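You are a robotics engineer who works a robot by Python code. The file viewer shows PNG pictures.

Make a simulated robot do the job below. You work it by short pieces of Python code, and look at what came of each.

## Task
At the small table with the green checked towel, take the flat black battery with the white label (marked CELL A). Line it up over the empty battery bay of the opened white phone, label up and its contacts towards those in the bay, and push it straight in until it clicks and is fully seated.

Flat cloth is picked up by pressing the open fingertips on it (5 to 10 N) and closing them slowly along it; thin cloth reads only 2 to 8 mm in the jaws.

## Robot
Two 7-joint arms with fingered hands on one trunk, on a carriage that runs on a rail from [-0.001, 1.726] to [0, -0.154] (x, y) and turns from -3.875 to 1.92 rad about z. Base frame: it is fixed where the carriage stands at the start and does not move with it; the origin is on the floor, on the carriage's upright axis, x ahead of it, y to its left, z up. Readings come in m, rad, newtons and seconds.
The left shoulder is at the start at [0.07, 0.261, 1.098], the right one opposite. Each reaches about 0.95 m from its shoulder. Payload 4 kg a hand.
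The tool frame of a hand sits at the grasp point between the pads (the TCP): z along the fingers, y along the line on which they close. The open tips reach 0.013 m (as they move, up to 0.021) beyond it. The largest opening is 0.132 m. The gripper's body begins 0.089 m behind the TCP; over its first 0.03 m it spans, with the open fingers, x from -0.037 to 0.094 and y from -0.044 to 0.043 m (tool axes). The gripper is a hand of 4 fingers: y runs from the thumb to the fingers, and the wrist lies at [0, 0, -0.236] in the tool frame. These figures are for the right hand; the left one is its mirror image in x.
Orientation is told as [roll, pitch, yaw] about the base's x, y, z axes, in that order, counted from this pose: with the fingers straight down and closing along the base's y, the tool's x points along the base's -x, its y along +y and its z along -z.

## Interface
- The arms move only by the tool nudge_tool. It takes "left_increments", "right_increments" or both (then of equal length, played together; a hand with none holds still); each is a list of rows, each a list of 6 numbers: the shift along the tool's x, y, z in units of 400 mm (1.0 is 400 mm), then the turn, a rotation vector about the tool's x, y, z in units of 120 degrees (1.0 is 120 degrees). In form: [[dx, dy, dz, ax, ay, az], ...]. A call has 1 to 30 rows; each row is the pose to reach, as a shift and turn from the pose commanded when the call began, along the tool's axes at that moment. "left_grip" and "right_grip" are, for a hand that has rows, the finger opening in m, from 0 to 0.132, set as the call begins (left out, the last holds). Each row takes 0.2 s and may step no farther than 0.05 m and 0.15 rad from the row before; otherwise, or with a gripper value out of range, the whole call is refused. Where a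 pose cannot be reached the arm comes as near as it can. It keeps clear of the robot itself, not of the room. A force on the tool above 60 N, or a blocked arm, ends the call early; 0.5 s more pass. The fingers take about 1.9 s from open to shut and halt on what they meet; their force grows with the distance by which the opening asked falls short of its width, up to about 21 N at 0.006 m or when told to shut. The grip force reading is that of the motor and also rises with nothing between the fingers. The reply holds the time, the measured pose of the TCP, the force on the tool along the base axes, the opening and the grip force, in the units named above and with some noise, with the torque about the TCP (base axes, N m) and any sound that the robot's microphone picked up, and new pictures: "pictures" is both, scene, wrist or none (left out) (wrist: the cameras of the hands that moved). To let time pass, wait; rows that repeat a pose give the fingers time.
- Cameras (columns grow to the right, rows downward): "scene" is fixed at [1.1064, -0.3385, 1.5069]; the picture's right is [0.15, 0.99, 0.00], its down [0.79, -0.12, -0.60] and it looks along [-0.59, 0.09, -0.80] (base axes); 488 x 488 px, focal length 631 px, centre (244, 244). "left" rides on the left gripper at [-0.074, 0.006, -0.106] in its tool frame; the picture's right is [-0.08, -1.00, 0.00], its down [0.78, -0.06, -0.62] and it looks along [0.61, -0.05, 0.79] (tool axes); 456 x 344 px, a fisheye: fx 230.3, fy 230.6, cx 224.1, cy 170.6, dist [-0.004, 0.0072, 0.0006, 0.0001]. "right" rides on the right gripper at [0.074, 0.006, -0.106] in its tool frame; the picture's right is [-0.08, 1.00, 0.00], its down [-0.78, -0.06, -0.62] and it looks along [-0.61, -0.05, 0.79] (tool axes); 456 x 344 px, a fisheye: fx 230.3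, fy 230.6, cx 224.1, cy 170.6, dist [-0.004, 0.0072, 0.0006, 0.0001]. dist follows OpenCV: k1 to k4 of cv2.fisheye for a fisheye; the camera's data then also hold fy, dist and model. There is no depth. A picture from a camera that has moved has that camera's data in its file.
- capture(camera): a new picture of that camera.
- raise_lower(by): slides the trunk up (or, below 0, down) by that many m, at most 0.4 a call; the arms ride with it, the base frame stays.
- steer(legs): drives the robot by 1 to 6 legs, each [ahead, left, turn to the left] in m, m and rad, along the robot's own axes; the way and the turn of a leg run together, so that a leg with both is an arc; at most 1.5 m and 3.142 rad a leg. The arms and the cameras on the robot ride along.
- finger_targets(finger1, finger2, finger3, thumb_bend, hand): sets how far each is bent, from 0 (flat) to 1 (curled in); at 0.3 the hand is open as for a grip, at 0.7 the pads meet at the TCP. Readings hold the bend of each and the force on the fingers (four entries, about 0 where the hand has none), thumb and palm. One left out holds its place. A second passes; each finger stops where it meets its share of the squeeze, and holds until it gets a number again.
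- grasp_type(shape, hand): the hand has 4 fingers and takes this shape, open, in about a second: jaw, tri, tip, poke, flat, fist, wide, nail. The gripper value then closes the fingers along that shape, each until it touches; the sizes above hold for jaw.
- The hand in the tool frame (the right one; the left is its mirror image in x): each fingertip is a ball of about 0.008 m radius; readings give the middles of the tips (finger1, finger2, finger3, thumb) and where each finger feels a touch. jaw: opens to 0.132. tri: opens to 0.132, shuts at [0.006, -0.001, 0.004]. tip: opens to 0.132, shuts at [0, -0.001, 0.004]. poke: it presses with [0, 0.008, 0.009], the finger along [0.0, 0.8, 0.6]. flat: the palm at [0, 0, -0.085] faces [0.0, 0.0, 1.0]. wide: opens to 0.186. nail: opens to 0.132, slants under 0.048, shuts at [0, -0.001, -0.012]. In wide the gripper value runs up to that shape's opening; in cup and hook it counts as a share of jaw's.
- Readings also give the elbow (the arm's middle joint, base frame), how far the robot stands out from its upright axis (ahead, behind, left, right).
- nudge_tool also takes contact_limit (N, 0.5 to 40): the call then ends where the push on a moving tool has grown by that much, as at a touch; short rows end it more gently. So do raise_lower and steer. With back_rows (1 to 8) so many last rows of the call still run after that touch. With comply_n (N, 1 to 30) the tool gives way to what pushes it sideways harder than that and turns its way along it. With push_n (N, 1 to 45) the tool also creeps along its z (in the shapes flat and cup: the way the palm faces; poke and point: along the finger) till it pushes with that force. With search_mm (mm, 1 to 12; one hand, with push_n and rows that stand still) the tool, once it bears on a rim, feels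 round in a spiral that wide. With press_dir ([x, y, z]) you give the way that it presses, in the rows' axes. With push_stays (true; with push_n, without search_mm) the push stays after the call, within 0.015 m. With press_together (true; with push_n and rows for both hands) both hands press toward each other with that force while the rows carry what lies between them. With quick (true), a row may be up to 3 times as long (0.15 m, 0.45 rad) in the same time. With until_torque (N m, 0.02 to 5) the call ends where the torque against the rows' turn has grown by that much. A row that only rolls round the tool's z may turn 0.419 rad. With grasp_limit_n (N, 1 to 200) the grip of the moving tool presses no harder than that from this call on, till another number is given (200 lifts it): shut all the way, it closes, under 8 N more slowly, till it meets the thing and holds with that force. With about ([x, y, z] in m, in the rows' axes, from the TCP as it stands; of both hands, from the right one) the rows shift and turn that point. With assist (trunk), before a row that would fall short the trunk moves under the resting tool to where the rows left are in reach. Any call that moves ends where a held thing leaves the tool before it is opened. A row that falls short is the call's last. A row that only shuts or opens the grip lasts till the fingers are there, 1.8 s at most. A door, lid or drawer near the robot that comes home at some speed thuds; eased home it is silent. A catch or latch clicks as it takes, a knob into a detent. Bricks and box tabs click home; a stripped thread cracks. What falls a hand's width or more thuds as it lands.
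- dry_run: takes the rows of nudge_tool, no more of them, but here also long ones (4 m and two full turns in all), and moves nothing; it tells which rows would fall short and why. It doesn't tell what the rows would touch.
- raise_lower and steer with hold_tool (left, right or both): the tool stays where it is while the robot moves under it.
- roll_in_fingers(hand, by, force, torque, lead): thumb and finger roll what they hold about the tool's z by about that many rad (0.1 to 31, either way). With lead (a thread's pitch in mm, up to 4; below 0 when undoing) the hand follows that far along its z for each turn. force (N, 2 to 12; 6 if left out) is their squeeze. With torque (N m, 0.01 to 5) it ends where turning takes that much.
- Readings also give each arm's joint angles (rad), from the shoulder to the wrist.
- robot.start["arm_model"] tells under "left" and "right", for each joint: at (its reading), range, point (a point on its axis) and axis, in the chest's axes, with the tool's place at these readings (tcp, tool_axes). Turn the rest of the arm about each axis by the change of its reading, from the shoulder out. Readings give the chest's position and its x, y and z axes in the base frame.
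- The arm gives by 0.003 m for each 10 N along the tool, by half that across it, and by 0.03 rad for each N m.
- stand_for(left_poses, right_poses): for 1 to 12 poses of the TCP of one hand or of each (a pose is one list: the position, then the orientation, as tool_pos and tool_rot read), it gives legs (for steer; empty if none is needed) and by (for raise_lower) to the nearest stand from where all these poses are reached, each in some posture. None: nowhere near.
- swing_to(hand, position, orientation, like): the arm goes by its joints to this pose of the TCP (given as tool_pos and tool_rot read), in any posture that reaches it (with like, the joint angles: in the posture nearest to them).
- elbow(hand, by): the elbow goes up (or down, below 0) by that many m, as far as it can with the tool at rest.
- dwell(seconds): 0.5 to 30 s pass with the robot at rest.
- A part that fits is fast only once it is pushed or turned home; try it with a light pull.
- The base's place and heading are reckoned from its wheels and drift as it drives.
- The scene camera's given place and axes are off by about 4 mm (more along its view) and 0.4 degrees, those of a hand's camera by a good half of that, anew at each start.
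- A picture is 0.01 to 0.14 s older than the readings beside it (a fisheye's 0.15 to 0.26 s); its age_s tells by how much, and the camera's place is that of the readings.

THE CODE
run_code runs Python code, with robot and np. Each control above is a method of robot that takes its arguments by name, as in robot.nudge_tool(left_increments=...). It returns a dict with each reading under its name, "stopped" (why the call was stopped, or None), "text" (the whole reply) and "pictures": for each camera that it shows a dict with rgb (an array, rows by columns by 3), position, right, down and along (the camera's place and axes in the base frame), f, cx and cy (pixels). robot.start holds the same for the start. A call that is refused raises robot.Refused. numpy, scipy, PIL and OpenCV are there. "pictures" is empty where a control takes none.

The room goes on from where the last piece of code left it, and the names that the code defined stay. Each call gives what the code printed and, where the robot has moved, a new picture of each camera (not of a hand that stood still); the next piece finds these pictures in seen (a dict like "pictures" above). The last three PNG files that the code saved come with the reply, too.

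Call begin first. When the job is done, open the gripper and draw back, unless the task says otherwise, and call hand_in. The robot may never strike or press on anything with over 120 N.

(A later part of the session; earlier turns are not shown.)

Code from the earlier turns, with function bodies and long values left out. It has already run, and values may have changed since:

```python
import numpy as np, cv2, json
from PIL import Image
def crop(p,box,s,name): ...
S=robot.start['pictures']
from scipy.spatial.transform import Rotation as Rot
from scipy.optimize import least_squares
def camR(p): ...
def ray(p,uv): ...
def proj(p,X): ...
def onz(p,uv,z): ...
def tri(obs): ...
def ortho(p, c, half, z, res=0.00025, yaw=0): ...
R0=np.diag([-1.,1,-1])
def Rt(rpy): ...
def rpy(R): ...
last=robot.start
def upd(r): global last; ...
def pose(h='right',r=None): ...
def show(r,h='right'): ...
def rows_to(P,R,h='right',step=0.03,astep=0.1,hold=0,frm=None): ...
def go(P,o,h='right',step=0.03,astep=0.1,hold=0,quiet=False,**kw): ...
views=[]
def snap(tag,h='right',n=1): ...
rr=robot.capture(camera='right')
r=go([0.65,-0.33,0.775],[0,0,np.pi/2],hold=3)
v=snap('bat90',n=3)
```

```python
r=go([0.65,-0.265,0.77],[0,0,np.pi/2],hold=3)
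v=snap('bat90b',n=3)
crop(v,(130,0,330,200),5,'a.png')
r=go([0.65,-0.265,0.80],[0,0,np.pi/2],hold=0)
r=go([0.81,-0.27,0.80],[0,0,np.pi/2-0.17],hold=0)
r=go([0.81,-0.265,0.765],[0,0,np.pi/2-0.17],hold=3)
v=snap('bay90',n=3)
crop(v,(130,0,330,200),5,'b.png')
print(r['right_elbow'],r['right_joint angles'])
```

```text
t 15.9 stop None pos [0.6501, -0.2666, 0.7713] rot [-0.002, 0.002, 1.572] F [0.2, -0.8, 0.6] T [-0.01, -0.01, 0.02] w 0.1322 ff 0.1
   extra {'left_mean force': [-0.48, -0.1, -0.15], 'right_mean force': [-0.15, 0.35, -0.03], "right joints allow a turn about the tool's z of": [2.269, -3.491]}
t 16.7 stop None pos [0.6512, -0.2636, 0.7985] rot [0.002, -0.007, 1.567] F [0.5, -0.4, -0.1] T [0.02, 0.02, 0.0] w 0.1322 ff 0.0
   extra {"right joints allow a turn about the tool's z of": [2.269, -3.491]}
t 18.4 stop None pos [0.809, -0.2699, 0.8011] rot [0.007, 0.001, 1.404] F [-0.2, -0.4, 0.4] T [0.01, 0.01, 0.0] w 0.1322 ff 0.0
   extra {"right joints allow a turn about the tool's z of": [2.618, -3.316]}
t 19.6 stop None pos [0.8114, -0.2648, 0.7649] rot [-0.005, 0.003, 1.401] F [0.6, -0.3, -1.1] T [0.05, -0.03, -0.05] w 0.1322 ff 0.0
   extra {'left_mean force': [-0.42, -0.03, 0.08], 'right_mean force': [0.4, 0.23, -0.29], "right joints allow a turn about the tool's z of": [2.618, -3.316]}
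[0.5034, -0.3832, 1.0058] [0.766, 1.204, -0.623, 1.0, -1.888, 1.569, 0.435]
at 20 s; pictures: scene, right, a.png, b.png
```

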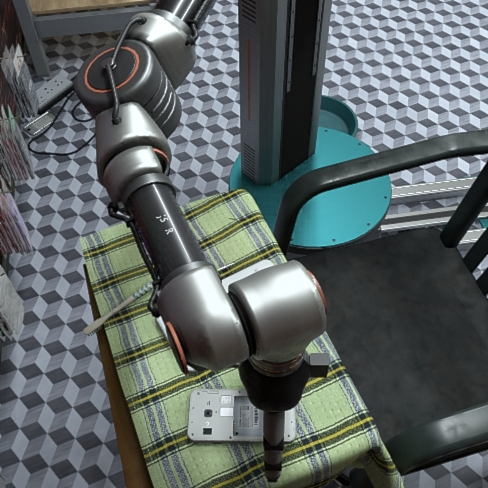

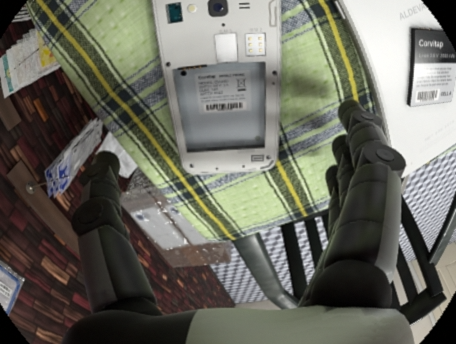

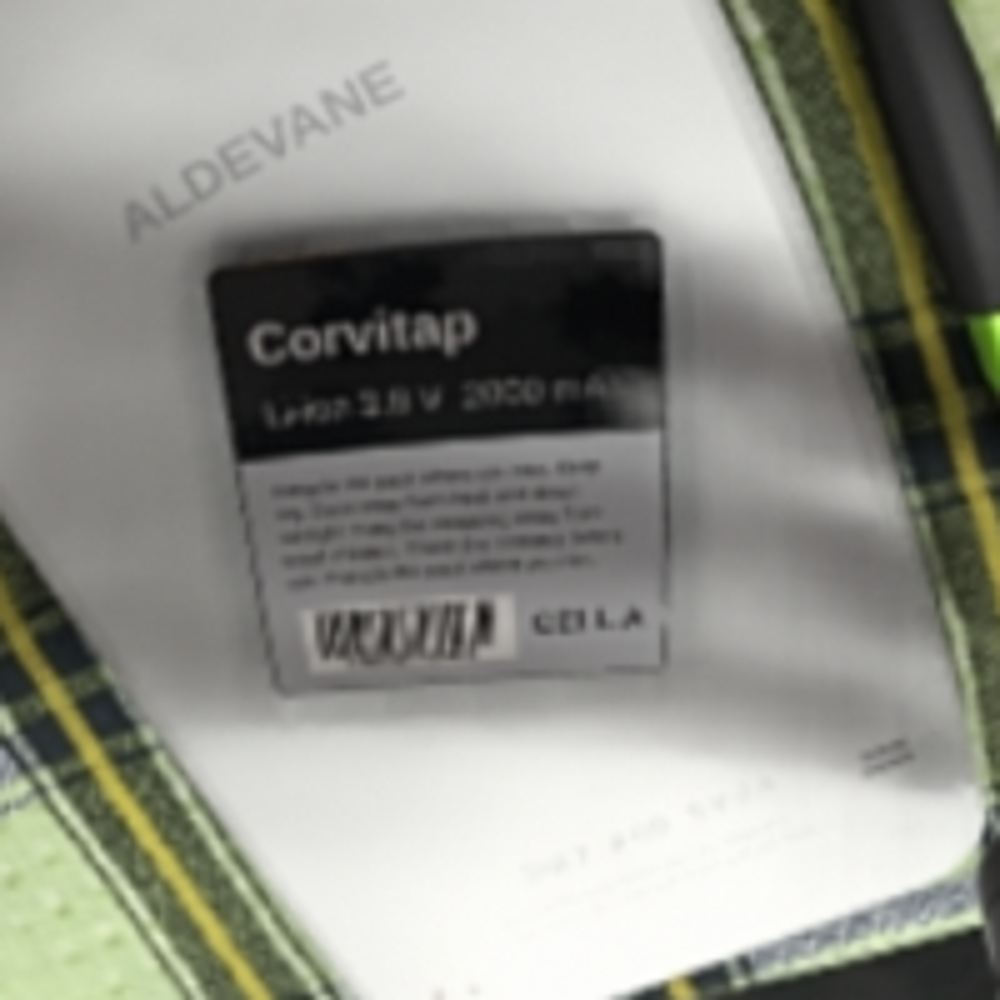

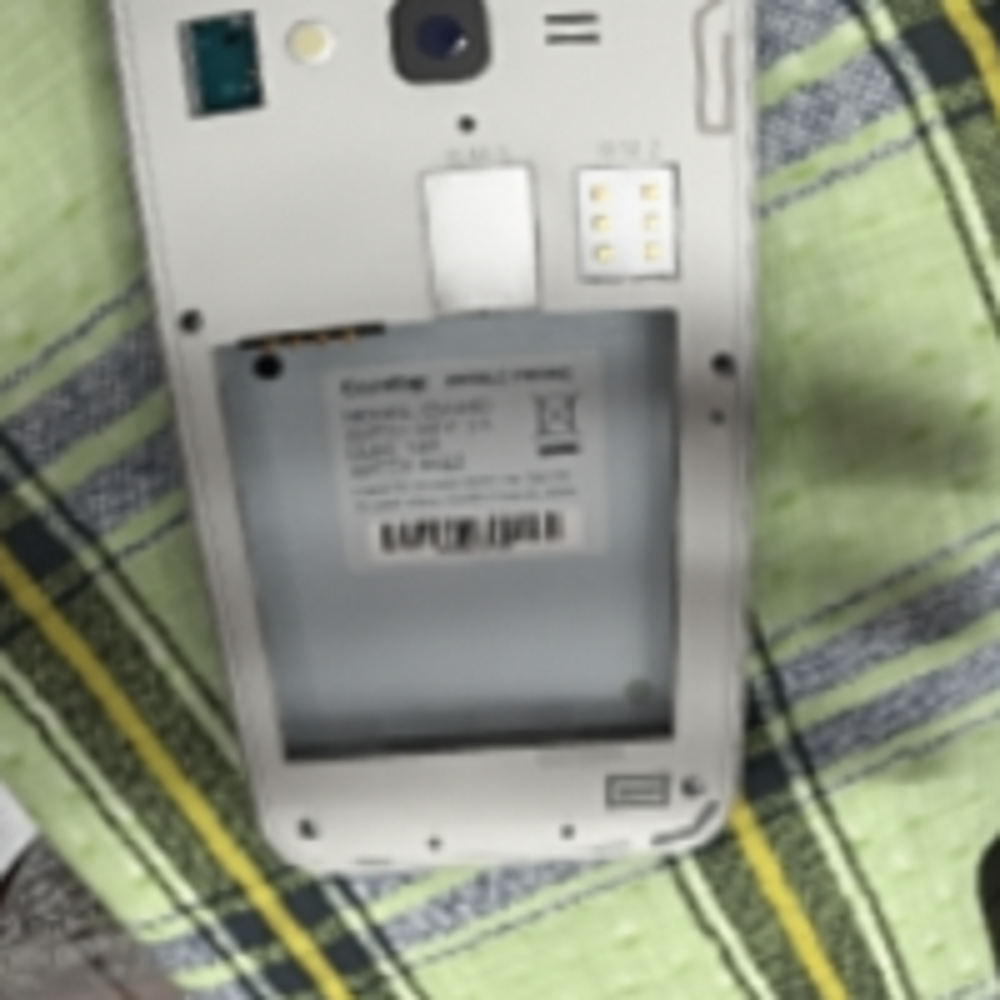

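```python
r=go([0.81,-0.32,0.77],[0,0,np.pi/2-0.17],hold=3); v=snap('bay90b',n=2)
r=go([0.81,-0.28,0.79],[0,0,np.pi/2-0.17],hold=0)
r=go([0.81,-0.277,0.79],[0,0,-0.17],hold=0)
r=go([0.81,-0.277,0.77],[0,0,-0.17],hold=3); v=snap('bay0',n=2)
crop(v,(130,0,330,200),5,'a.png')
r=go([0.81,-0.277,0.79],[0,0,-0.17],hold=0)
r=go([0.81,-0.27,0.79],[0,0,-np.pi/2-0.17],hold=0)
r=go([0.81,-0.265,0.77],[0,0,-np.pi/2-0.17],hold=3); v=snap('bay-90',n=2)
crop(v,(130,0,330,200),5,'b.png')
r=go([0.81,-0.265,0.79],[0,0,-np.pi/2-0.17],hold=0)
r=go([0.65,-0.27,0.79],[0,0,-np.pi/2],hold=0)
r=go([0.65,-0.275,0.772],[0,0,-np.pi/2],hold=3); v=snap('bat-90',n=2)
crop(v,(130,0,330,200),5,'c.png')
print(r['right_elbow'],r['right_joint angles'])
```

```text
t 20.8 stop None pos [0.8107, -0.3211, 0.7692] rot [-0.005, 0.002, 1.401] F [0.0, -0.1, 0.3] T [0.01, 0.03, 0.01] w 0.1322 ff 0.0
   extra {'left_mean force': [0.22, -0.09, -0.07], 'right_mean force': [-0.11, -0.31, 0.02], "right joints allow a turn about the tool's z of": [2.618, -3.316]}
t 21.6 stop None pos [0.8091, -0.2793, 0.7905] rot [0.004, 0.001, 1.394] F [0.0, 0.3, 0.0] T [0.01, -0.01, -0.01] w 0.1322 ff 0.0
   extra {"right joints allow a turn about the tool's z of": [2.618, -3.316]}
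t 25.1 stop None pos [0.8096, -0.2778, 0.7902] rot [0.005, -0.003, -0.164] F [-0.1, -0.4, 0.3] T [0.0, 0.02, 0.01] w 0.1322 ff 0.1
   extra {"right joints allow a turn about the tool's z of": [1.047, -4.887]}
t 26.1 stop None pos [0.8096, -0.2755, 0.7693] rot [0.004, 0.002, -0.166] F [-0.4, -0.7, 0.6] T [0.04, 0.01, -0.02] w 0.1322 ff 0.1
   extra {'left_mean force': [-0.08, -0.13, 0.01], 'right_mean force': [0.39, 0.13, -0.11], "right joints allow a turn about the tool's z of": [1.047, -4.887]}
t 26.9 stop None pos [0.8101, -0.2786, 0.7904] rot [-0.003, 0.005, -0.178] F [0.8, -0.6, 0.8] T [-0.03, 0.04, -0.02] w 0.1322 ff 0.1
   extra {"right joints allow a turn about the tool's z of": [1.047, -4.887]}
t 30.1 stop None pos [0.8127, -0.2721, 0.7892] rot [0.005, -0.001, -1.479] F [-0.9, -0.1, 0.5] T [0.02, 0.03, 0.03] w 0.1322 ff 0.1
   extra {'right hand out of reach, approached as far as the arm can': 'row 14 (row 14: joint 6, 7 at its end (1 is at the shoulder); short by 0.002 m and 0.07 rad)', "right joints allow a turn about the tool's z of": [0.0, -6.283]}
t 30.5 stop None pos [0.8119, -0.2719, 0.787] rot [0.005, -0.002, -1.492] F [0.2, 0.9, -1.1] T [0.0, -0.01, 0.0] w 0.1322 ff 0.1
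   extra {'right hand out of reach, approached as far as the arm can': 'row 1 (row 1: joint 6, 7 at its end (1 is at the shoulder); short by 0.006 m and 0.07 rad)', "right joints allow a turn about the tool's z of": [0.0, -6.283]}
t 31.0 stop None pos [0.8116, -0.2708, 0.7873] rot [0.006, 0.001, -1.497] F [0.3, -0.5, 0.4] T [-0.01, 0.06, -0.01] w 0.1322 ff 0.1
   extra {'right hand out of reach, approached as far as the arm can': 'row 1 (row 1: joint 6, 7 at its end (1 is at the shoulder); short by 0.003 m and 0.07 rad)', "right joints allow a turn about the tool's z of": [0.0, -6.283]}
t 31.3 stop None pos [0.8131, -0.272, 0.7866] rot [0.006, 0.0, -1.497] F [0.4, 0.6, 0.7] T [0.01, -0.01, -0.02] w 0.1322 ff 0.2
   extra {'right hand out of reach, approached as far as the arm can': 'row 1 (row 1: joint 6, 7 at its end (1 is at the shoulder); short by 0.026 m and 0.017 rad)', "right joints allow a turn about the tool's z of": [0.0, -6.283]}
t 31.7 stop None pos [0.8109, -0.2719, 0.7852] rot [0.008, -0.001, -1.498] F [0.9, -0.2, -0.3] T [0.0, -0.02, -0.02] w 0.1322 ff 0.1
   extra {'right hand out of reach, approached as far as the arm can': 'row 1 (row 1: joint 6, 7 at its end (1 is at the shoulder); short by 0.026 m and 0.017 rad)', "right joints allow a turn about the tool's z of": [0.0, -6.283]}
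[0.4974, -0.3088, 0.9081] [0.586, 0.796, 0.408, 1.138, -2.772, 2.011, 3.014]
at 32 s; pictures: scene, right, a.png, b.png, c.png
```

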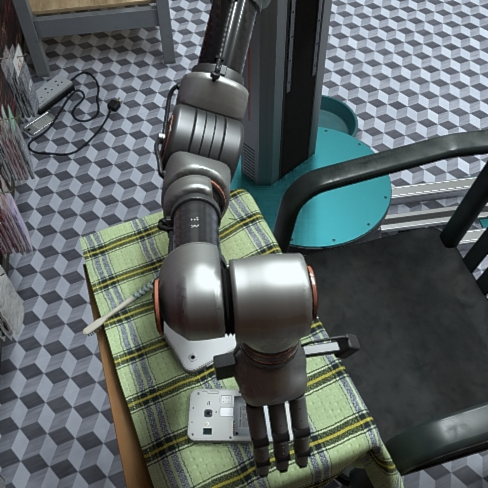

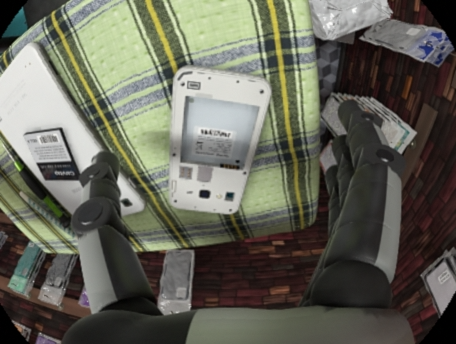

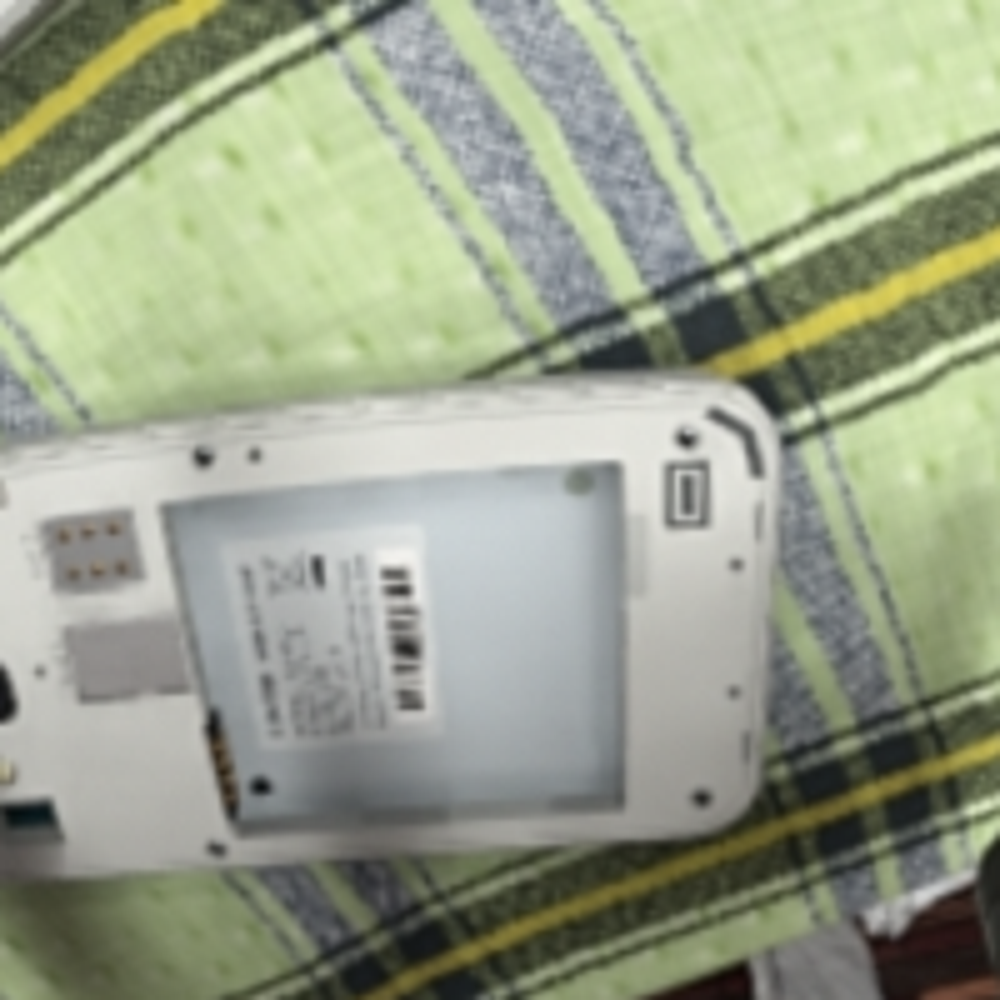

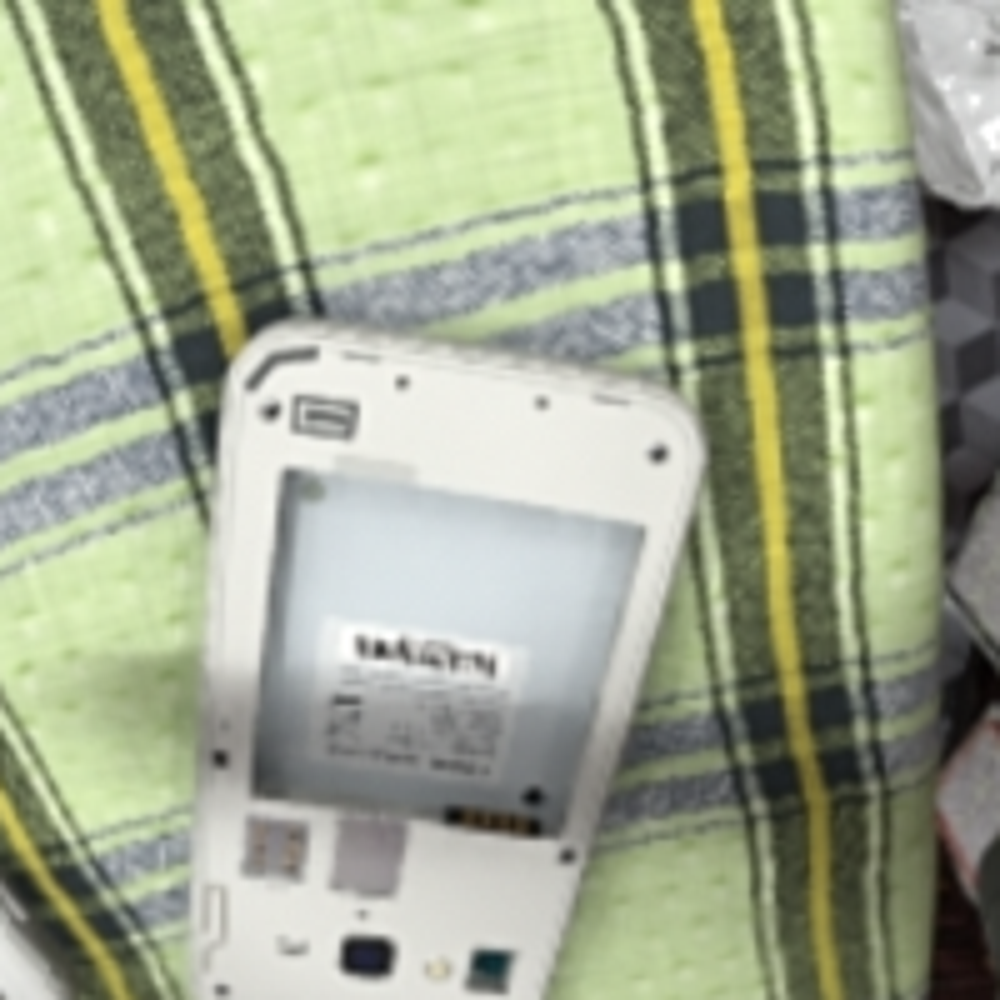

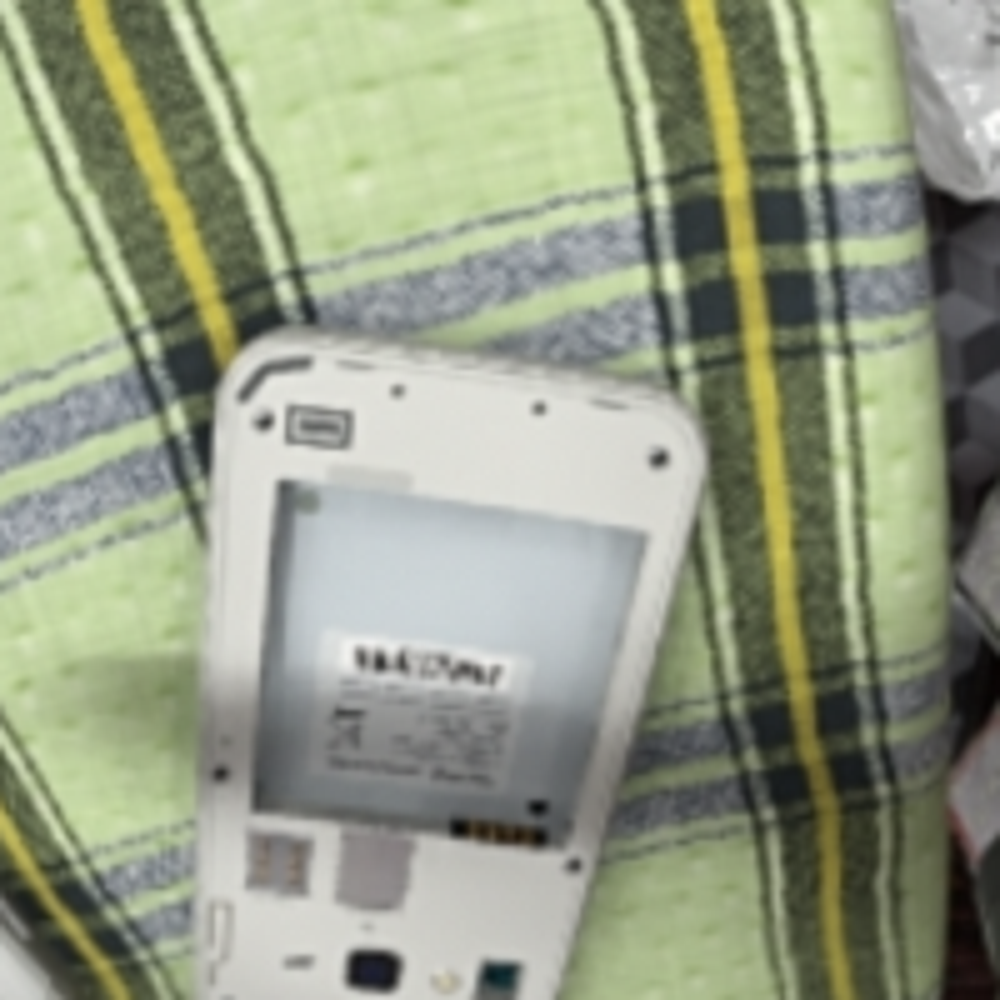

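```python
r=go([0.80,-0.272,0.80],[0,0,-0.8],hold=0)
r=go([0.76,-0.28,0.83],[0,0,0.3],hold=0)
print(r['right_elbow'],r['right_joint angles'])
r=upd(robot.elbow(hand='right',by=0.15)); show(r); print(r['right_elbow'],r['right_joint angles'])
```

```text
t 33.6 stop None pos [0.7991, -0.2723, 0.8013] rot [0.003, -0.003, -0.797] F [0.2, 0.6, -0.5] T [-0.01, 0.03, 0.02] w 0.1322 ff 0.0
   extra {"right joints allow a turn about the tool's z of": [0.524, -5.585]}
t 36.2 stop None pos [0.7604, -0.2795, 0.8299] rot [0.008, 0.001, 0.299] F [0.7, -0.3, 0.1] T [-0.03, -0.01, 0.01] w 0.1322 ff 0.1
   extra {"right joints allow a turn about the tool's z of": [1.396, -4.538]}
[0.471, -0.4295, 1.0057] [0.408, 1.271, -0.106, 1.276, -1.927, 1.782, 1.62]
t 39.5 stop None pos [0.762, -0.2808, 0.8289] rot [0.003, 0.004, 0.305] F [0.1, 1.2, -0.7] T [0.02, -0.01, 0.0] w 0.1322 ff 0.0
   extra {'right hand out of reach, approached as far as the arm can': 'row 1'}
[0.474, -0.4364, 1.119] [2.032, 1.449, -2.229, 1.264, -1.454, 1.401, 1.656]
at 40 s; pictures: scene, right
```

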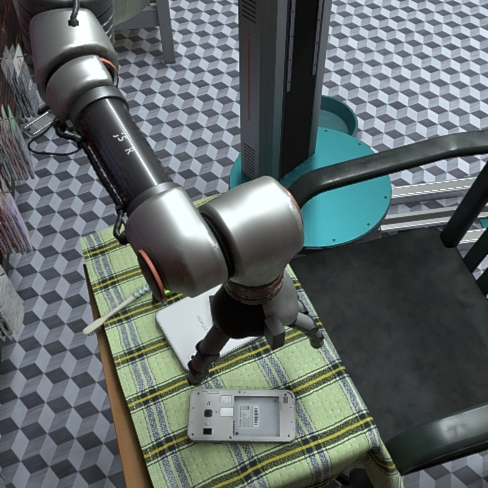

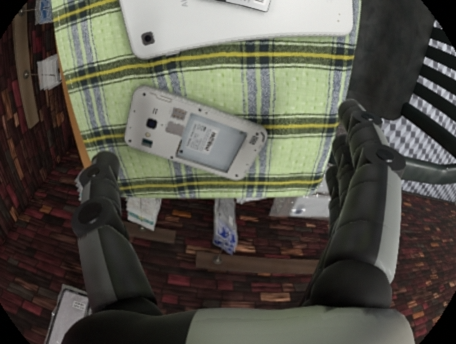

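```python
V={v['tag']:v for v in views}
print(V.keys())
crop(V['bay90b'],(130,50,330,250),5,'a.png')
crop(V['bay90'],(356,0,456,130),7,'b.png')
crop(V['bay-90'],(0,100,130,230),7,'c.png')
for v in views:
    P,R=v['pose']; print(v['tag'],R.T@(v['position']-P),R.T@v['along'],R.T@v['right'])
```

```text
dict_keys(['bat0', 'bat90', 'bat90b', 'bay90', 'bay90b', 'bay0', 'bay-90', 'bat-90'])
bat0 [ 0.0733  0.0083 -0.1054] [-0.6146 -0.0489  0.7873] [-0.0783  0.997   0.0008]
bat90 [ 0.0729  0.005  -0.1053] [-0.6153 -0.0486  0.7868] [-0.0785  0.9969  0.0002]
bat90b [ 0.072   0.0047 -0.1056] [-0.6155 -0.0469  0.7868] [-0.076   0.9971 -0.    ]
bay90 [ 0.0734  0.0053 -0.1054] [-0.6168 -0.0459  0.7858] [-0.0727  0.9973  0.0011]
bay90b [ 0.0731  0.005  -0.1067] [-0.6156 -0.0459  0.7867] [-0.0745  0.9972 -0.    ]
bay0 [ 0.0732  0.0057 -0.1047] [-0.6143 -0.0464  0.7877] [-0.0774  0.997  -0.0018]
bay-90 [ 0.0751  0.0067 -0.1064] [-0.6146 -0.0465  0.7875] [-0.0756  0.9972 -0.0001]
bat-90 [ 0.0736  0.0065 -0.1053] [-0.6138 -0.0495  0.7878] [-0.0768  0.9971  0.0028]
at 40 s; pictures: a.png, b.png, c.png
```

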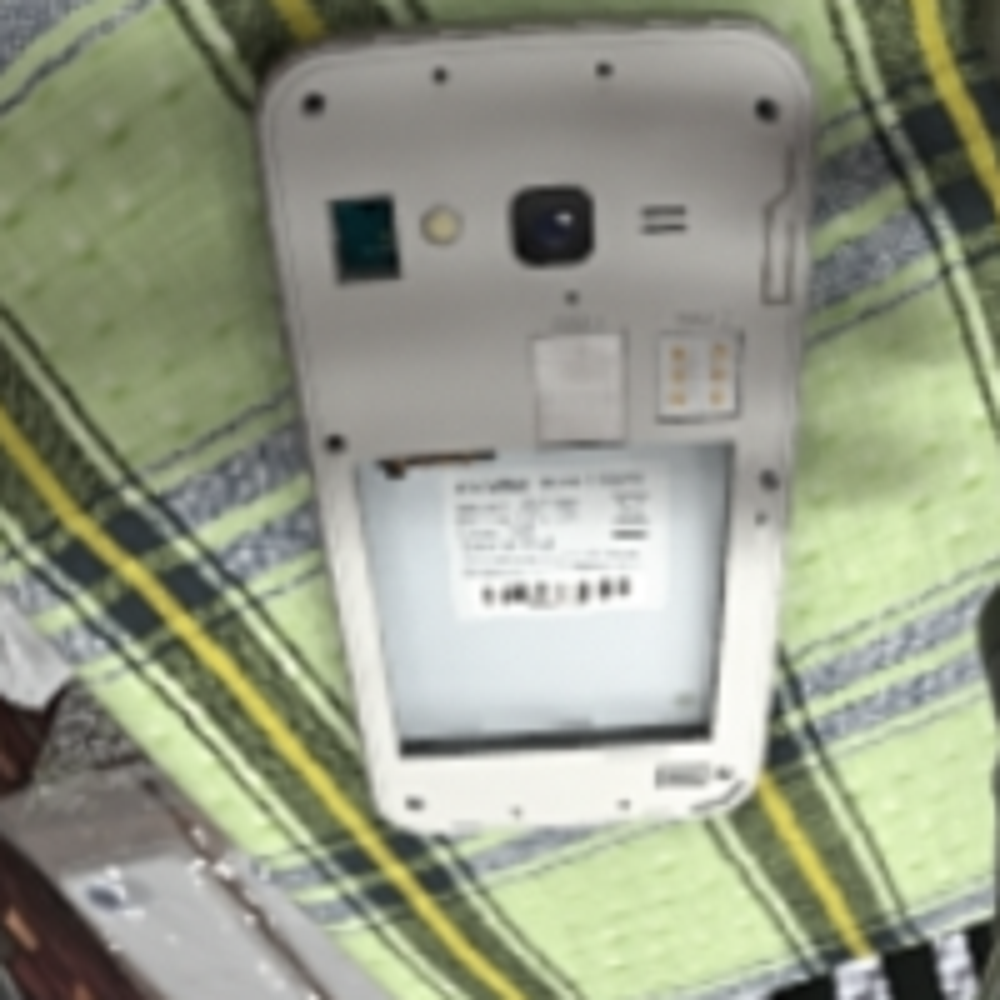

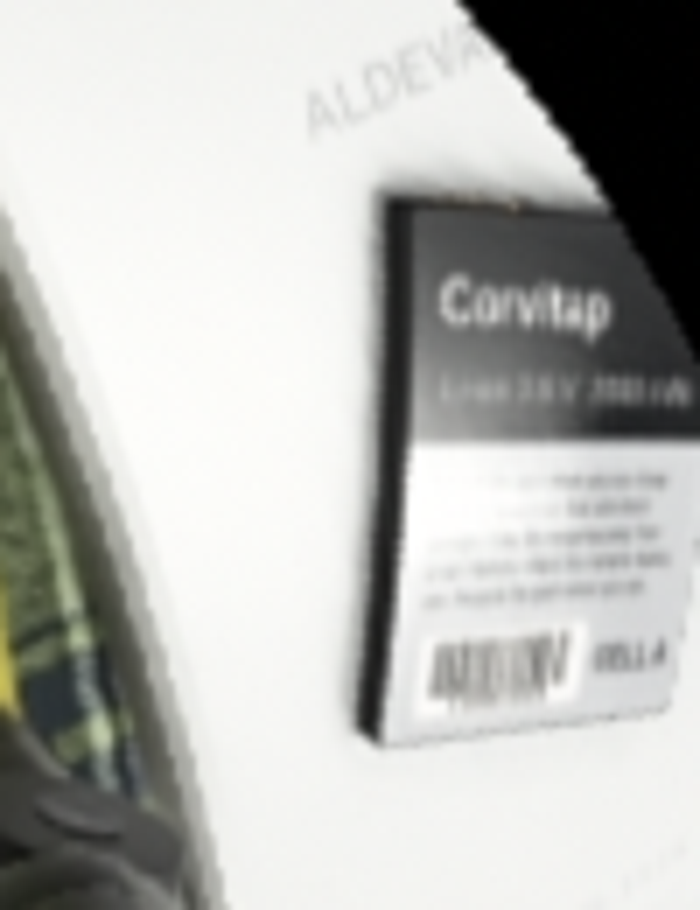

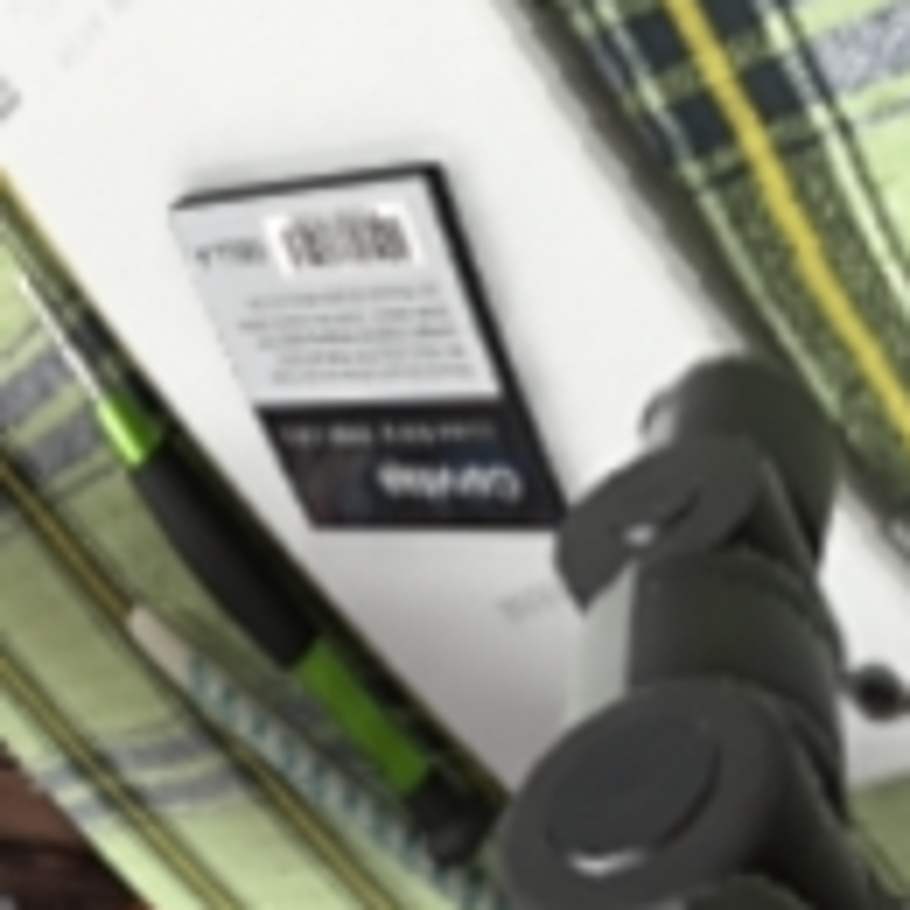

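```python
def cv(o,s,d): return {k:(o[0]+x/s,o[1]+y/s) for k,(x,y) in d.items()}
obs={}
obs['bay90']=cv((130,0),5,dict(c1=(213,348),c2=(678,310),c3=(672,737),c4=(286,760),s1=(190,321),s2=(723,364),s3=(692,786),s4=(309,828),d1=(434,843),d2=(568,832),d3=(467,123),d4=(717,416),k=(266,367),g=(637,692)))
obs['bay90'].update(cv((356,0),7,dict(b1=(412,205),b4=(378,746),B4=(355,728),B1=(383,196))))
obs['bay0']=cv((130,0),5,dict(c2=(162,504),c3=(623,462),c4=(624,808),c1=(238,833),s2=(204,457),d4=(254,455),s3=(686,438),s4=(702,797),s1=(216,849),d2=(736,565),d1=(734,692),d3=(40,671),k=(261,786),g=(579,482)))
obs['bay-90']=cv((130,0),5,dict(c3=(283,468),c4=(645,526),c1=(562,838),c2=(249,797),s3=(270,411),s4=(658,453),s1=(567,856),s2=(220,758),d2=(403,382),d1=(542,402),d3=(362,913),k=(534,796),g=(313,489)))
obs['bay-90'].update(cv((0,100),7,dict(b3=(168,208),b4=(424,172),B4=(441,162),b2=(311,528))))
obs['bay90b']=cv((130,50),5,dict(c1=(356,465),c2=(738,444),c3=(711,739),c4=(401,756),s1=(335,442),s2=(769,481),s3=(722,774),s4=(414,804),d1=(517,812),d2=(624,804),d3=(572,297),d4=(761,518),g=(685,700)))
obs['bat90b']=cv((130,0),5,dict(b1=(208,272),b2=(662,234),b3=(665,667),b4=(279,695)))
obs['bat90']=cv((130,70),5,dict(b1=(286,370),b2=(648,346),b3=(647,640),b4=(339,655),B2=(643,333),B1=(289,357)))
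obs['bat0']=cv((100,20),4,dict(b1=(357,660),b2=(314,460),b3=(610,437),b4=(614,642),B3=(607,426)))
Cn=np.array([0.074,0.006,-0.106]); 
Rn=np.mean([v['pose'][1].T@camR(v) for v in views],0); u,s,vt=np.linalg.svd(Rn); Rn=u@vt
print(Rn)
def toolpose(v):
    Rc=camR(v); R1=Rc@Rn.T; P1=v['position']-R1@Cn
    return P1,R1
def meanpose(ps):
    return np.mean([p[0] for p in ps],0), Rot.from_matrix(np.array([p[1] for p in ps])).mean().as_matrix()
for v in views: v['tp']=meanpose([toolpose(v),v['pose']])
def camof(v,m,d=np.zeros(6)):
    P,R=v['tp']; P=P+d[:3]; R=Rot.from_rotvec(d[3:]).as_matrix()@R
    Rc=R@Rot.from_rotvec(m[3:]).as_matrix()@Rn
    q=dict(v); q['position']=P+R@(Cn+m[:3]); q['right'],q['down'],q['along']=Rc.T; return q
def rect(c,yaw,w,l,z):
    ex=np.array([np.cos(yaw),np.sin(yaw),0]); ey=np.array([-np.sin(yaw),np.cos(yaw),0]); c=np.array([c[0],c[1],z])
    return [c+ex*w/2-ey*l/2,c-ex*w/2-ey*l/2,c-ex*w/2+ey*l/2,c+ex*w/2+ey*l/2]
tags=list(obs); free=['s1','s2','s3','s4','d1','d2','d3','d4','k','g']
def unpack(x):
    m=x[:6]; bay=x[6:12]; bat=x[12:19]; pts={}
    for i,p in enumerate(rect(bay[:2],*bay[2:])): pts['c%d'%(i+1)]=p
    for i,p in enumerate(rect(bat[:2],*bat[2:6])): pts['b%d'%(i+1)]=p; pts['B%d'%(i+1)]=p-[0,0,bat[6]]
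    for i,n in enumerate(free): pts[n]=x[19+3*i:22+3*i]
    d=x[19+3*len(free):].reshape(-1,6); return m,bay,bat,pts,d
def res(x):
    m,bay,bat,pts,d=unpack(x); out=[m[:3]/0.0025,m[3:]/0.005]
    for t,dd in zip(tags,d):
        q=camof(V[t],m,dd); out+= [dd[:3]/0.0007,dd[3:]/0.002]
        for n,uv in obs[t].items(): out.append((proj(q,pts[n])-uv)/0.4)
    return np.concatenate(out)
x0=np.concatenate([np.zeros(6),[0.81,-0.276,-0.17,0.052,0.057,0.733],[0.651,-0.287,0,0.05,0.055,0.74,0.005],np.tile([0.81,-0.276,0.733],len(free)),np.zeros(6*len(tags))])
sol=least_squares(res,x0,x_scale=0.001); m,bay,bat,pts,d=unpack(sol.x)
sd=np.sqrt(np.diag(np.linalg.inv(sol.jac.T@sol.jac)))
print('cost',sol.cost,len(sol.fun)); print('m',m,sd[:6]);print('bay',bay,sd[6:12]);print('bat',bat,sd[12:19]); print(d)
for n in free: print(n,pts[n])
```

```text
[[-0.0762 -0.7848 -0.6151]
 [ 0.9971 -0.0598 -0.0473]
 [ 0.0004 -0.6169  0.787 ]]
cost 36.50319401509693 202
m [-0.0012 -0.0004  0.     -0.0033  0.0003  0.0027] [0.0006 0.0005 0.0025 0.002  0.0026 0.0028]
bay [ 0.8077 -0.2829 -0.1741  0.052   0.0567  0.7414] [0.0004 0.0004 0.0034 0.0003 0.0003 0.0026]
bat [ 0.6509 -0.2931 -0.0001  0.05    0.0551  0.7467  0.0041] [0.0005 0.0004 0.0034 0.0002 0.0002 0.0026 0.0003]
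[[-0.0004 -0.0007 -0.0005 -0.      0.0005 -0.0015]
 [-0.0001  0.0001  0.0004  0.001  -0.0006 -0.0026]
 [ 0.0005 -0.0003  0.0013 -0.      0.0009  0.0034]
 [ 0.0001  0.0012  0.0003  0.0002 -0.0003  0.0009]
 [ 0.0005  0.0002 -0.001  -0.      0.0001  0.0003]
 [ 0.0001 -0.0002 -0.0001 -0.0007 -0.0004  0.0002]
 [-0.0007 -0.0003 -0.0004  0.0004  0.0001 -0.0012]]
s1 [ 0.83   -0.3193  0.7413]
s2 [ 0.7731 -0.2992  0.7414]
s3 [ 0.7858 -0.2421  0.7415]
s4 [ 0.839  -0.2481  0.7415]
d1 [ 0.8226 -0.2413  0.7414]
d2 [ 0.8039 -0.2385  0.7413]
d3 [ 0.7946 -0.3322  0.7413]
d4 [ 0.7748 -0.2932  0.7414]
k [ 0.8243 -0.3104  0.7365]
g [ 0.7904 -0.2558  0.7363]
at 40 s; pictures: none, as the robot has not moved
```

```python
M=m.copy(); BAY=bay.copy(); BAT=bat.copy()
def snap(tag,h='right',n=3):
    ims=[];ps=[]
    for i in range(n):
        r=robot.capture(camera=h); p=r['pictures'][h]; ims.append(p['rgb'].astype(np.float32))
        if h=='right': ps.append(toolpose(p))
    p=dict(p); p['rgb']=np.clip(np.mean(ims,0)+0.5,0,255).astype(np.uint8); p['tag']=tag; p['cam']=h
    if h=='right':
        p['all']=ps; p['tp']=meanpose(ps); p=camof(p,M)
    V[tag]=p; return p
r=go([0.70,-0.29,0.83],[0,0,np.pi/2])
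r=go([0.651,-0.293,0.80],[0,0,np.pi/2],hold=2)
print(r['right_elbow'],r['right_joint angles'])
r=upd(robot.grasp_type(shape='nail',hand='right')); print(r['right_fingertips'],r['right_grip_width'],r['right_bend'])
Z=[0.0]*6
def grip(w,n=1,**kw):
    r=upd(robot.nudge_tool(right_increments=[Z]*n,right_grip=w,**kw)); show(r); print('  tips',r['right_fingertips'],r['right_finger forces']); return r
ims=[]
for w in (0.07,0.06,0.054,0.05,0.046,0.04):
    grip(w,3); v=snap('nail%g'%w,n=2); ims.append(cv2.resize(v['rgb'][60:230,120:330],None,fx=2.4,fy=2.4,interpolation=cv2.INTER_CUBIC))
Image.fromarray(np.vstack([np.hstack(ims[:3]),np.hstack(ims[3:])])).save('a.png')
```

```text
t 42.5 stop None pos [0.6978, -0.2903, 0.8301] rot [-0.001, -0.004, 1.57] F [-0.1, 0.0, 0.6] T [-0.02, 0.01, 0.03] w 0.1322 ff 0.0
   extra {"right joints allow a turn about the tool's z of": [2.443, -3.491]}
t 43.4 stop None pos [0.653, -0.2921, 0.8004] rot [-0.002, 0.007, 1.569] F [1.2, -0.2, -0.6] T [0.0, -0.01, 0.0] w 0.1322 ff 0.0
   extra {'left_mean force': [-0.24, 0.01, 0.21], 'right_mean force': [-0.23, -0.34, -0.15], "right joints allow a turn about the tool's z of": [2.443, -3.491]}
[0.3941, -0.4948, 1.079] [1.96, 1.738, -2.084, 1.686, -1.655, 1.452, 0.578]
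[[0.0233, 0.1002, -0.01], [0.0008, 0.074, 0.0056], [-0.0226, 0.1003, -0.0097], [-0.0004, -0.0766, 0.0039]] 0.1323 [0.03, 0.3, 0.03, 0.25]
t 46.7 stop None pos [0.6531, -0.2922, 0.8003] rot [0.0, 0.007, 1.569] F [0.8, 0.4, -0.4] T [-0.01, 0.01, 0.0] w 0.07 ff 0.0
   extra {'left_mean force': [0.13, 0.0, -0.08], 'right_mean force': [0.16, -0.1, -0.06], "right joints allow a turn about the tool's z of": [2.443, -3.491]}
  tips [[0.0224, 0.1008, -0.0104], [0.0001, 0.0432, 0.0043], [-0.0225, 0.1029, -0.0121], [0.0001, -0.0451, 0.0018]] [0.1, 0.0, 0.1, 0.0, 0.0, 0.0]
t 48.2 stop None pos [0.6531, -0.2922, 0.8003] rot [0.0, 0.007, 1.569] F [0.2, 0.7, -0.4] T [-0.02, 0.02, -0.04] w 0.0594 ff 0.1
   extra {'left_mean force': [0.06, -0.22, -0.09], 'right_mean force': [0.26, -0.08, 0.18], "right joints allow a turn about the tool's z of": [2.443, -3.491]}
  tips [[0.0236, 0.1021, -0.0115], [-0.0005, 0.0355, -0.0031], [-0.0225, 0.1029, -0.0121], [0.0003, -0.0382, -0.0042]] [0.0, 0.1, 0.1, 0.1, 0.0, 0.0]
t 49.5 stop None pos [0.6531, -0.2922, 0.8003] rot [0.0, 0.007, 1.569] F [0.9, -0.1, 0.9] T [-0.02, 0.02, 0.01] w 0.0522 ff 0.1
   extra {'left_mean force': [0.12, -0.05, -0.13], 'right_mean force': [-0.1, 0.02, 0.16], "right joints allow a turn about the tool's z of": [2.443, -3.491]}
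  tips [[0.0226, 0.1009, -0.0103], [-0.0005, 0.0348, -0.0069], [-0.0236, 0.1021, -0.0119], [0.0004, -0.0357, -0.0093]] [0.0, 0.1, 0.0, 0.1, 0.1, 0.0]
t 50.6 stop None pos [0.6531, -0.2922, 0.8003] rot [0.0, 0.007, 1.569] F [0.2, -0.2, 0.6] T [0.02, 0.02, 0.01] w 0.0453 ff 0.1
   extra {'left_mean force': [0.1, 0.05, 0.04], 'right_mean force': [-0.26, 0.08, -0.06], "right joints allow a turn about the tool's z of": [2.443, -3.491]}
  tips [[0.0226, 0.1009, -0.0103], [-0.0006, 0.0296, -0.0091], [-0.0232, 0.0999, -0.0099], [-0.0004, -0.0316, -0.0107]] [0.1, 0.0, 0.0, 0.0, 0.0, 0.1]
t 51.6 stop None pos [0.6531, -0.2922, 0.8003] rot [0.0, 0.007, 1.569] F [0.1, -1.1, -0.7] T [0.0, -0.02, -0.03] w 0.0482 ff 0.1
   extra {'left_mean force': [0.1, -0.17, -0.07], 'right_mean force': [-0.05, 0.05, -0.05], "right joints allow a turn about the tool's z of": [2.443, -3.491]}
  tips [[0.0233, 0.102, -0.0114], [0.0002, 0.0303, -0.0117], [-0.023, 0.1014, -0.0107], [0.0003, -0.0336, -0.0123]] [0.0, 0.0, 0.1, 0.0, 0.1, 0.0]
t 52.6 stop None pos [0.6531, -0.2922, 0.8003] rot [0.0, 0.007, 1.569] F [-0.7, 0.4, 0.3] T [0.01, -0.01, 0.0] w 0.0405 ff 0.0
   extra {'left_mean force': [-0.22, 0.24, 0.11], 'right_mean force': [-0.01, 0.24, -0.04], "right joints allow a turn about the tool's z of": [2.443, -3.491]}
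  tips [[0.0231, 0.1025, -0.0128], [-0.0002, 0.0278, -0.0118], [-0.0226, 0.1016, -0.0095], [-0.0001, -0.0302, -0.0125]] [0.0, 0.0, 0.0, 0.0, 0.0, 0.0]
at 53 s; pictures: scene, right, a.png
```

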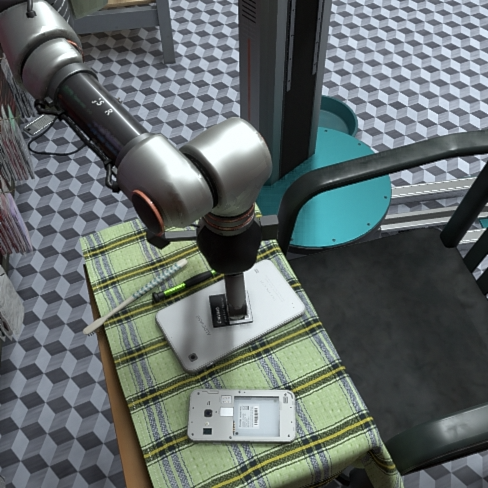

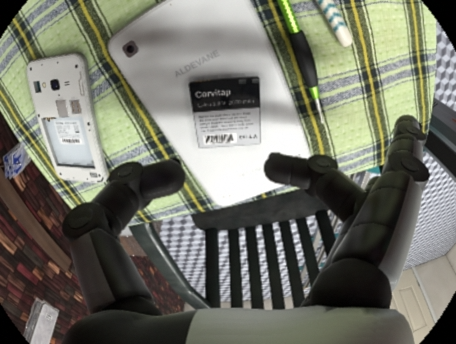

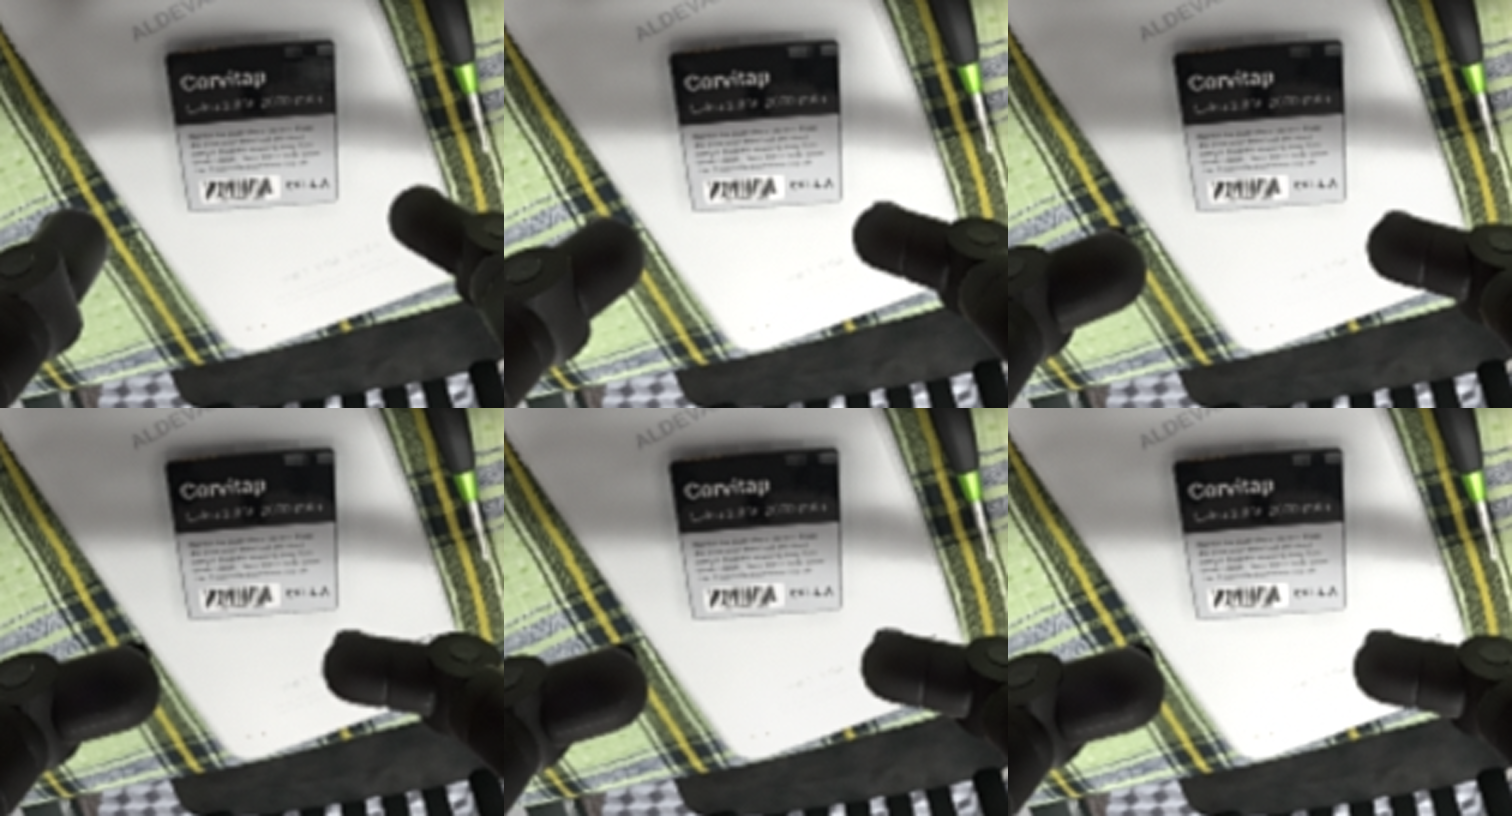

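```python
r=go([0.66,-0.293,0.81],[0,0,np.pi],hold=0)
r=go([0.651,-0.293,0.79],[0,0,3*np.pi/2],hold=2)
print(r['right_elbow'],r['right_joint angles'])
ims=[]
for w in (0.060,0.056,0.052,0.048):
    upd(robot.nudge_tool(right_increments=[Z]*8,right_grip=w))
    T=[np.array(upd(robot.dwell(seconds=0.5))['right_fingertips']) for i in range(3)]
    print(w,last['right_grip_width'],np.mean(T,0)[[1,3]].ravel(),np.std(T,0)[[1,3]].ravel())
    v=snap('nail%g'%w,n=3); g=(np.clip((v['rgb'][110:220,120:340]/255.)**0.55,0,1)*255).astype(np.uint8)
    ims.append(cv2.resize(g,None,fx=3.5,fy=3.5,interpolation=cv2.INTER_CUBIC))
Image.fromarray(np.vstack([np.hstack(ims[:2]),np.hstack(ims[2:])])).save('a.png')
print(robot.dry_run(right_increments=rows_to([0.8077,-0.2829,0.735],Rt([0,0,3*np.pi/2-0.174])))['text'])
```

```text
t 56.3 stop None pos [0.6599, -0.2938, 0.8093] rot [-0.001, 0.002, 3.139] F [0.6, 0.2, -1.3] T [-0.01, -0.01, -0.03] w 0.0405 ff 0.1
   extra {"right joints allow a turn about the tool's z of": [4.014, -1.92]}
t 60.0 stop None pos [0.6505, -0.2913, 0.7907] rot [-0.001, 0.003, -1.567] F [-0.7, -0.4, -0.1] T [0.0, 0.02, -0.01] w 0.0405 ff 0.1
   extra {'left_mean force': [-0.09, 0.19, 0.37], 'right_mean force': [0.07, 0.11, -0.08], "right joints allow a turn about the tool's z of": [5.585, -0.349]}
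[0.3956, -0.4941, 1.0793] [1.904, 1.735, -2.063, 1.682, -1.639, 1.415, -2.576]
0.06 0.0601 [-0.0007  0.0377 -0.0036 -0.0005 -0.0391 -0.004 ] [0. 0. 0. 0. 0. 0.]
0.056 0.0563 [ 0.0003  0.0355 -0.0058 -0.0007 -0.0367 -0.0058] [0. 0. 0. 0. 0. 0.]
0.052 0.0517 [-0.0008  0.0334 -0.0081  0.0002 -0.035  -0.0097] [0. 0. 0. 0. 0. 0.]
0.048 0.0484 [-0.0002  0.0317 -0.0107  0.     -0.033  -0.0119] [0. 0. 0. 0. 0. 0.]
every row is in reach
right fingertips at the last pose, as now bent (base frame): [[0.913, -0.278, 0.747], [0.839, -0.289, 0.746], [0.903, -0.323, 0.746], [0.775, -0.278, 0.747]]
at 74 s; pictures: scene, right, a.png
```

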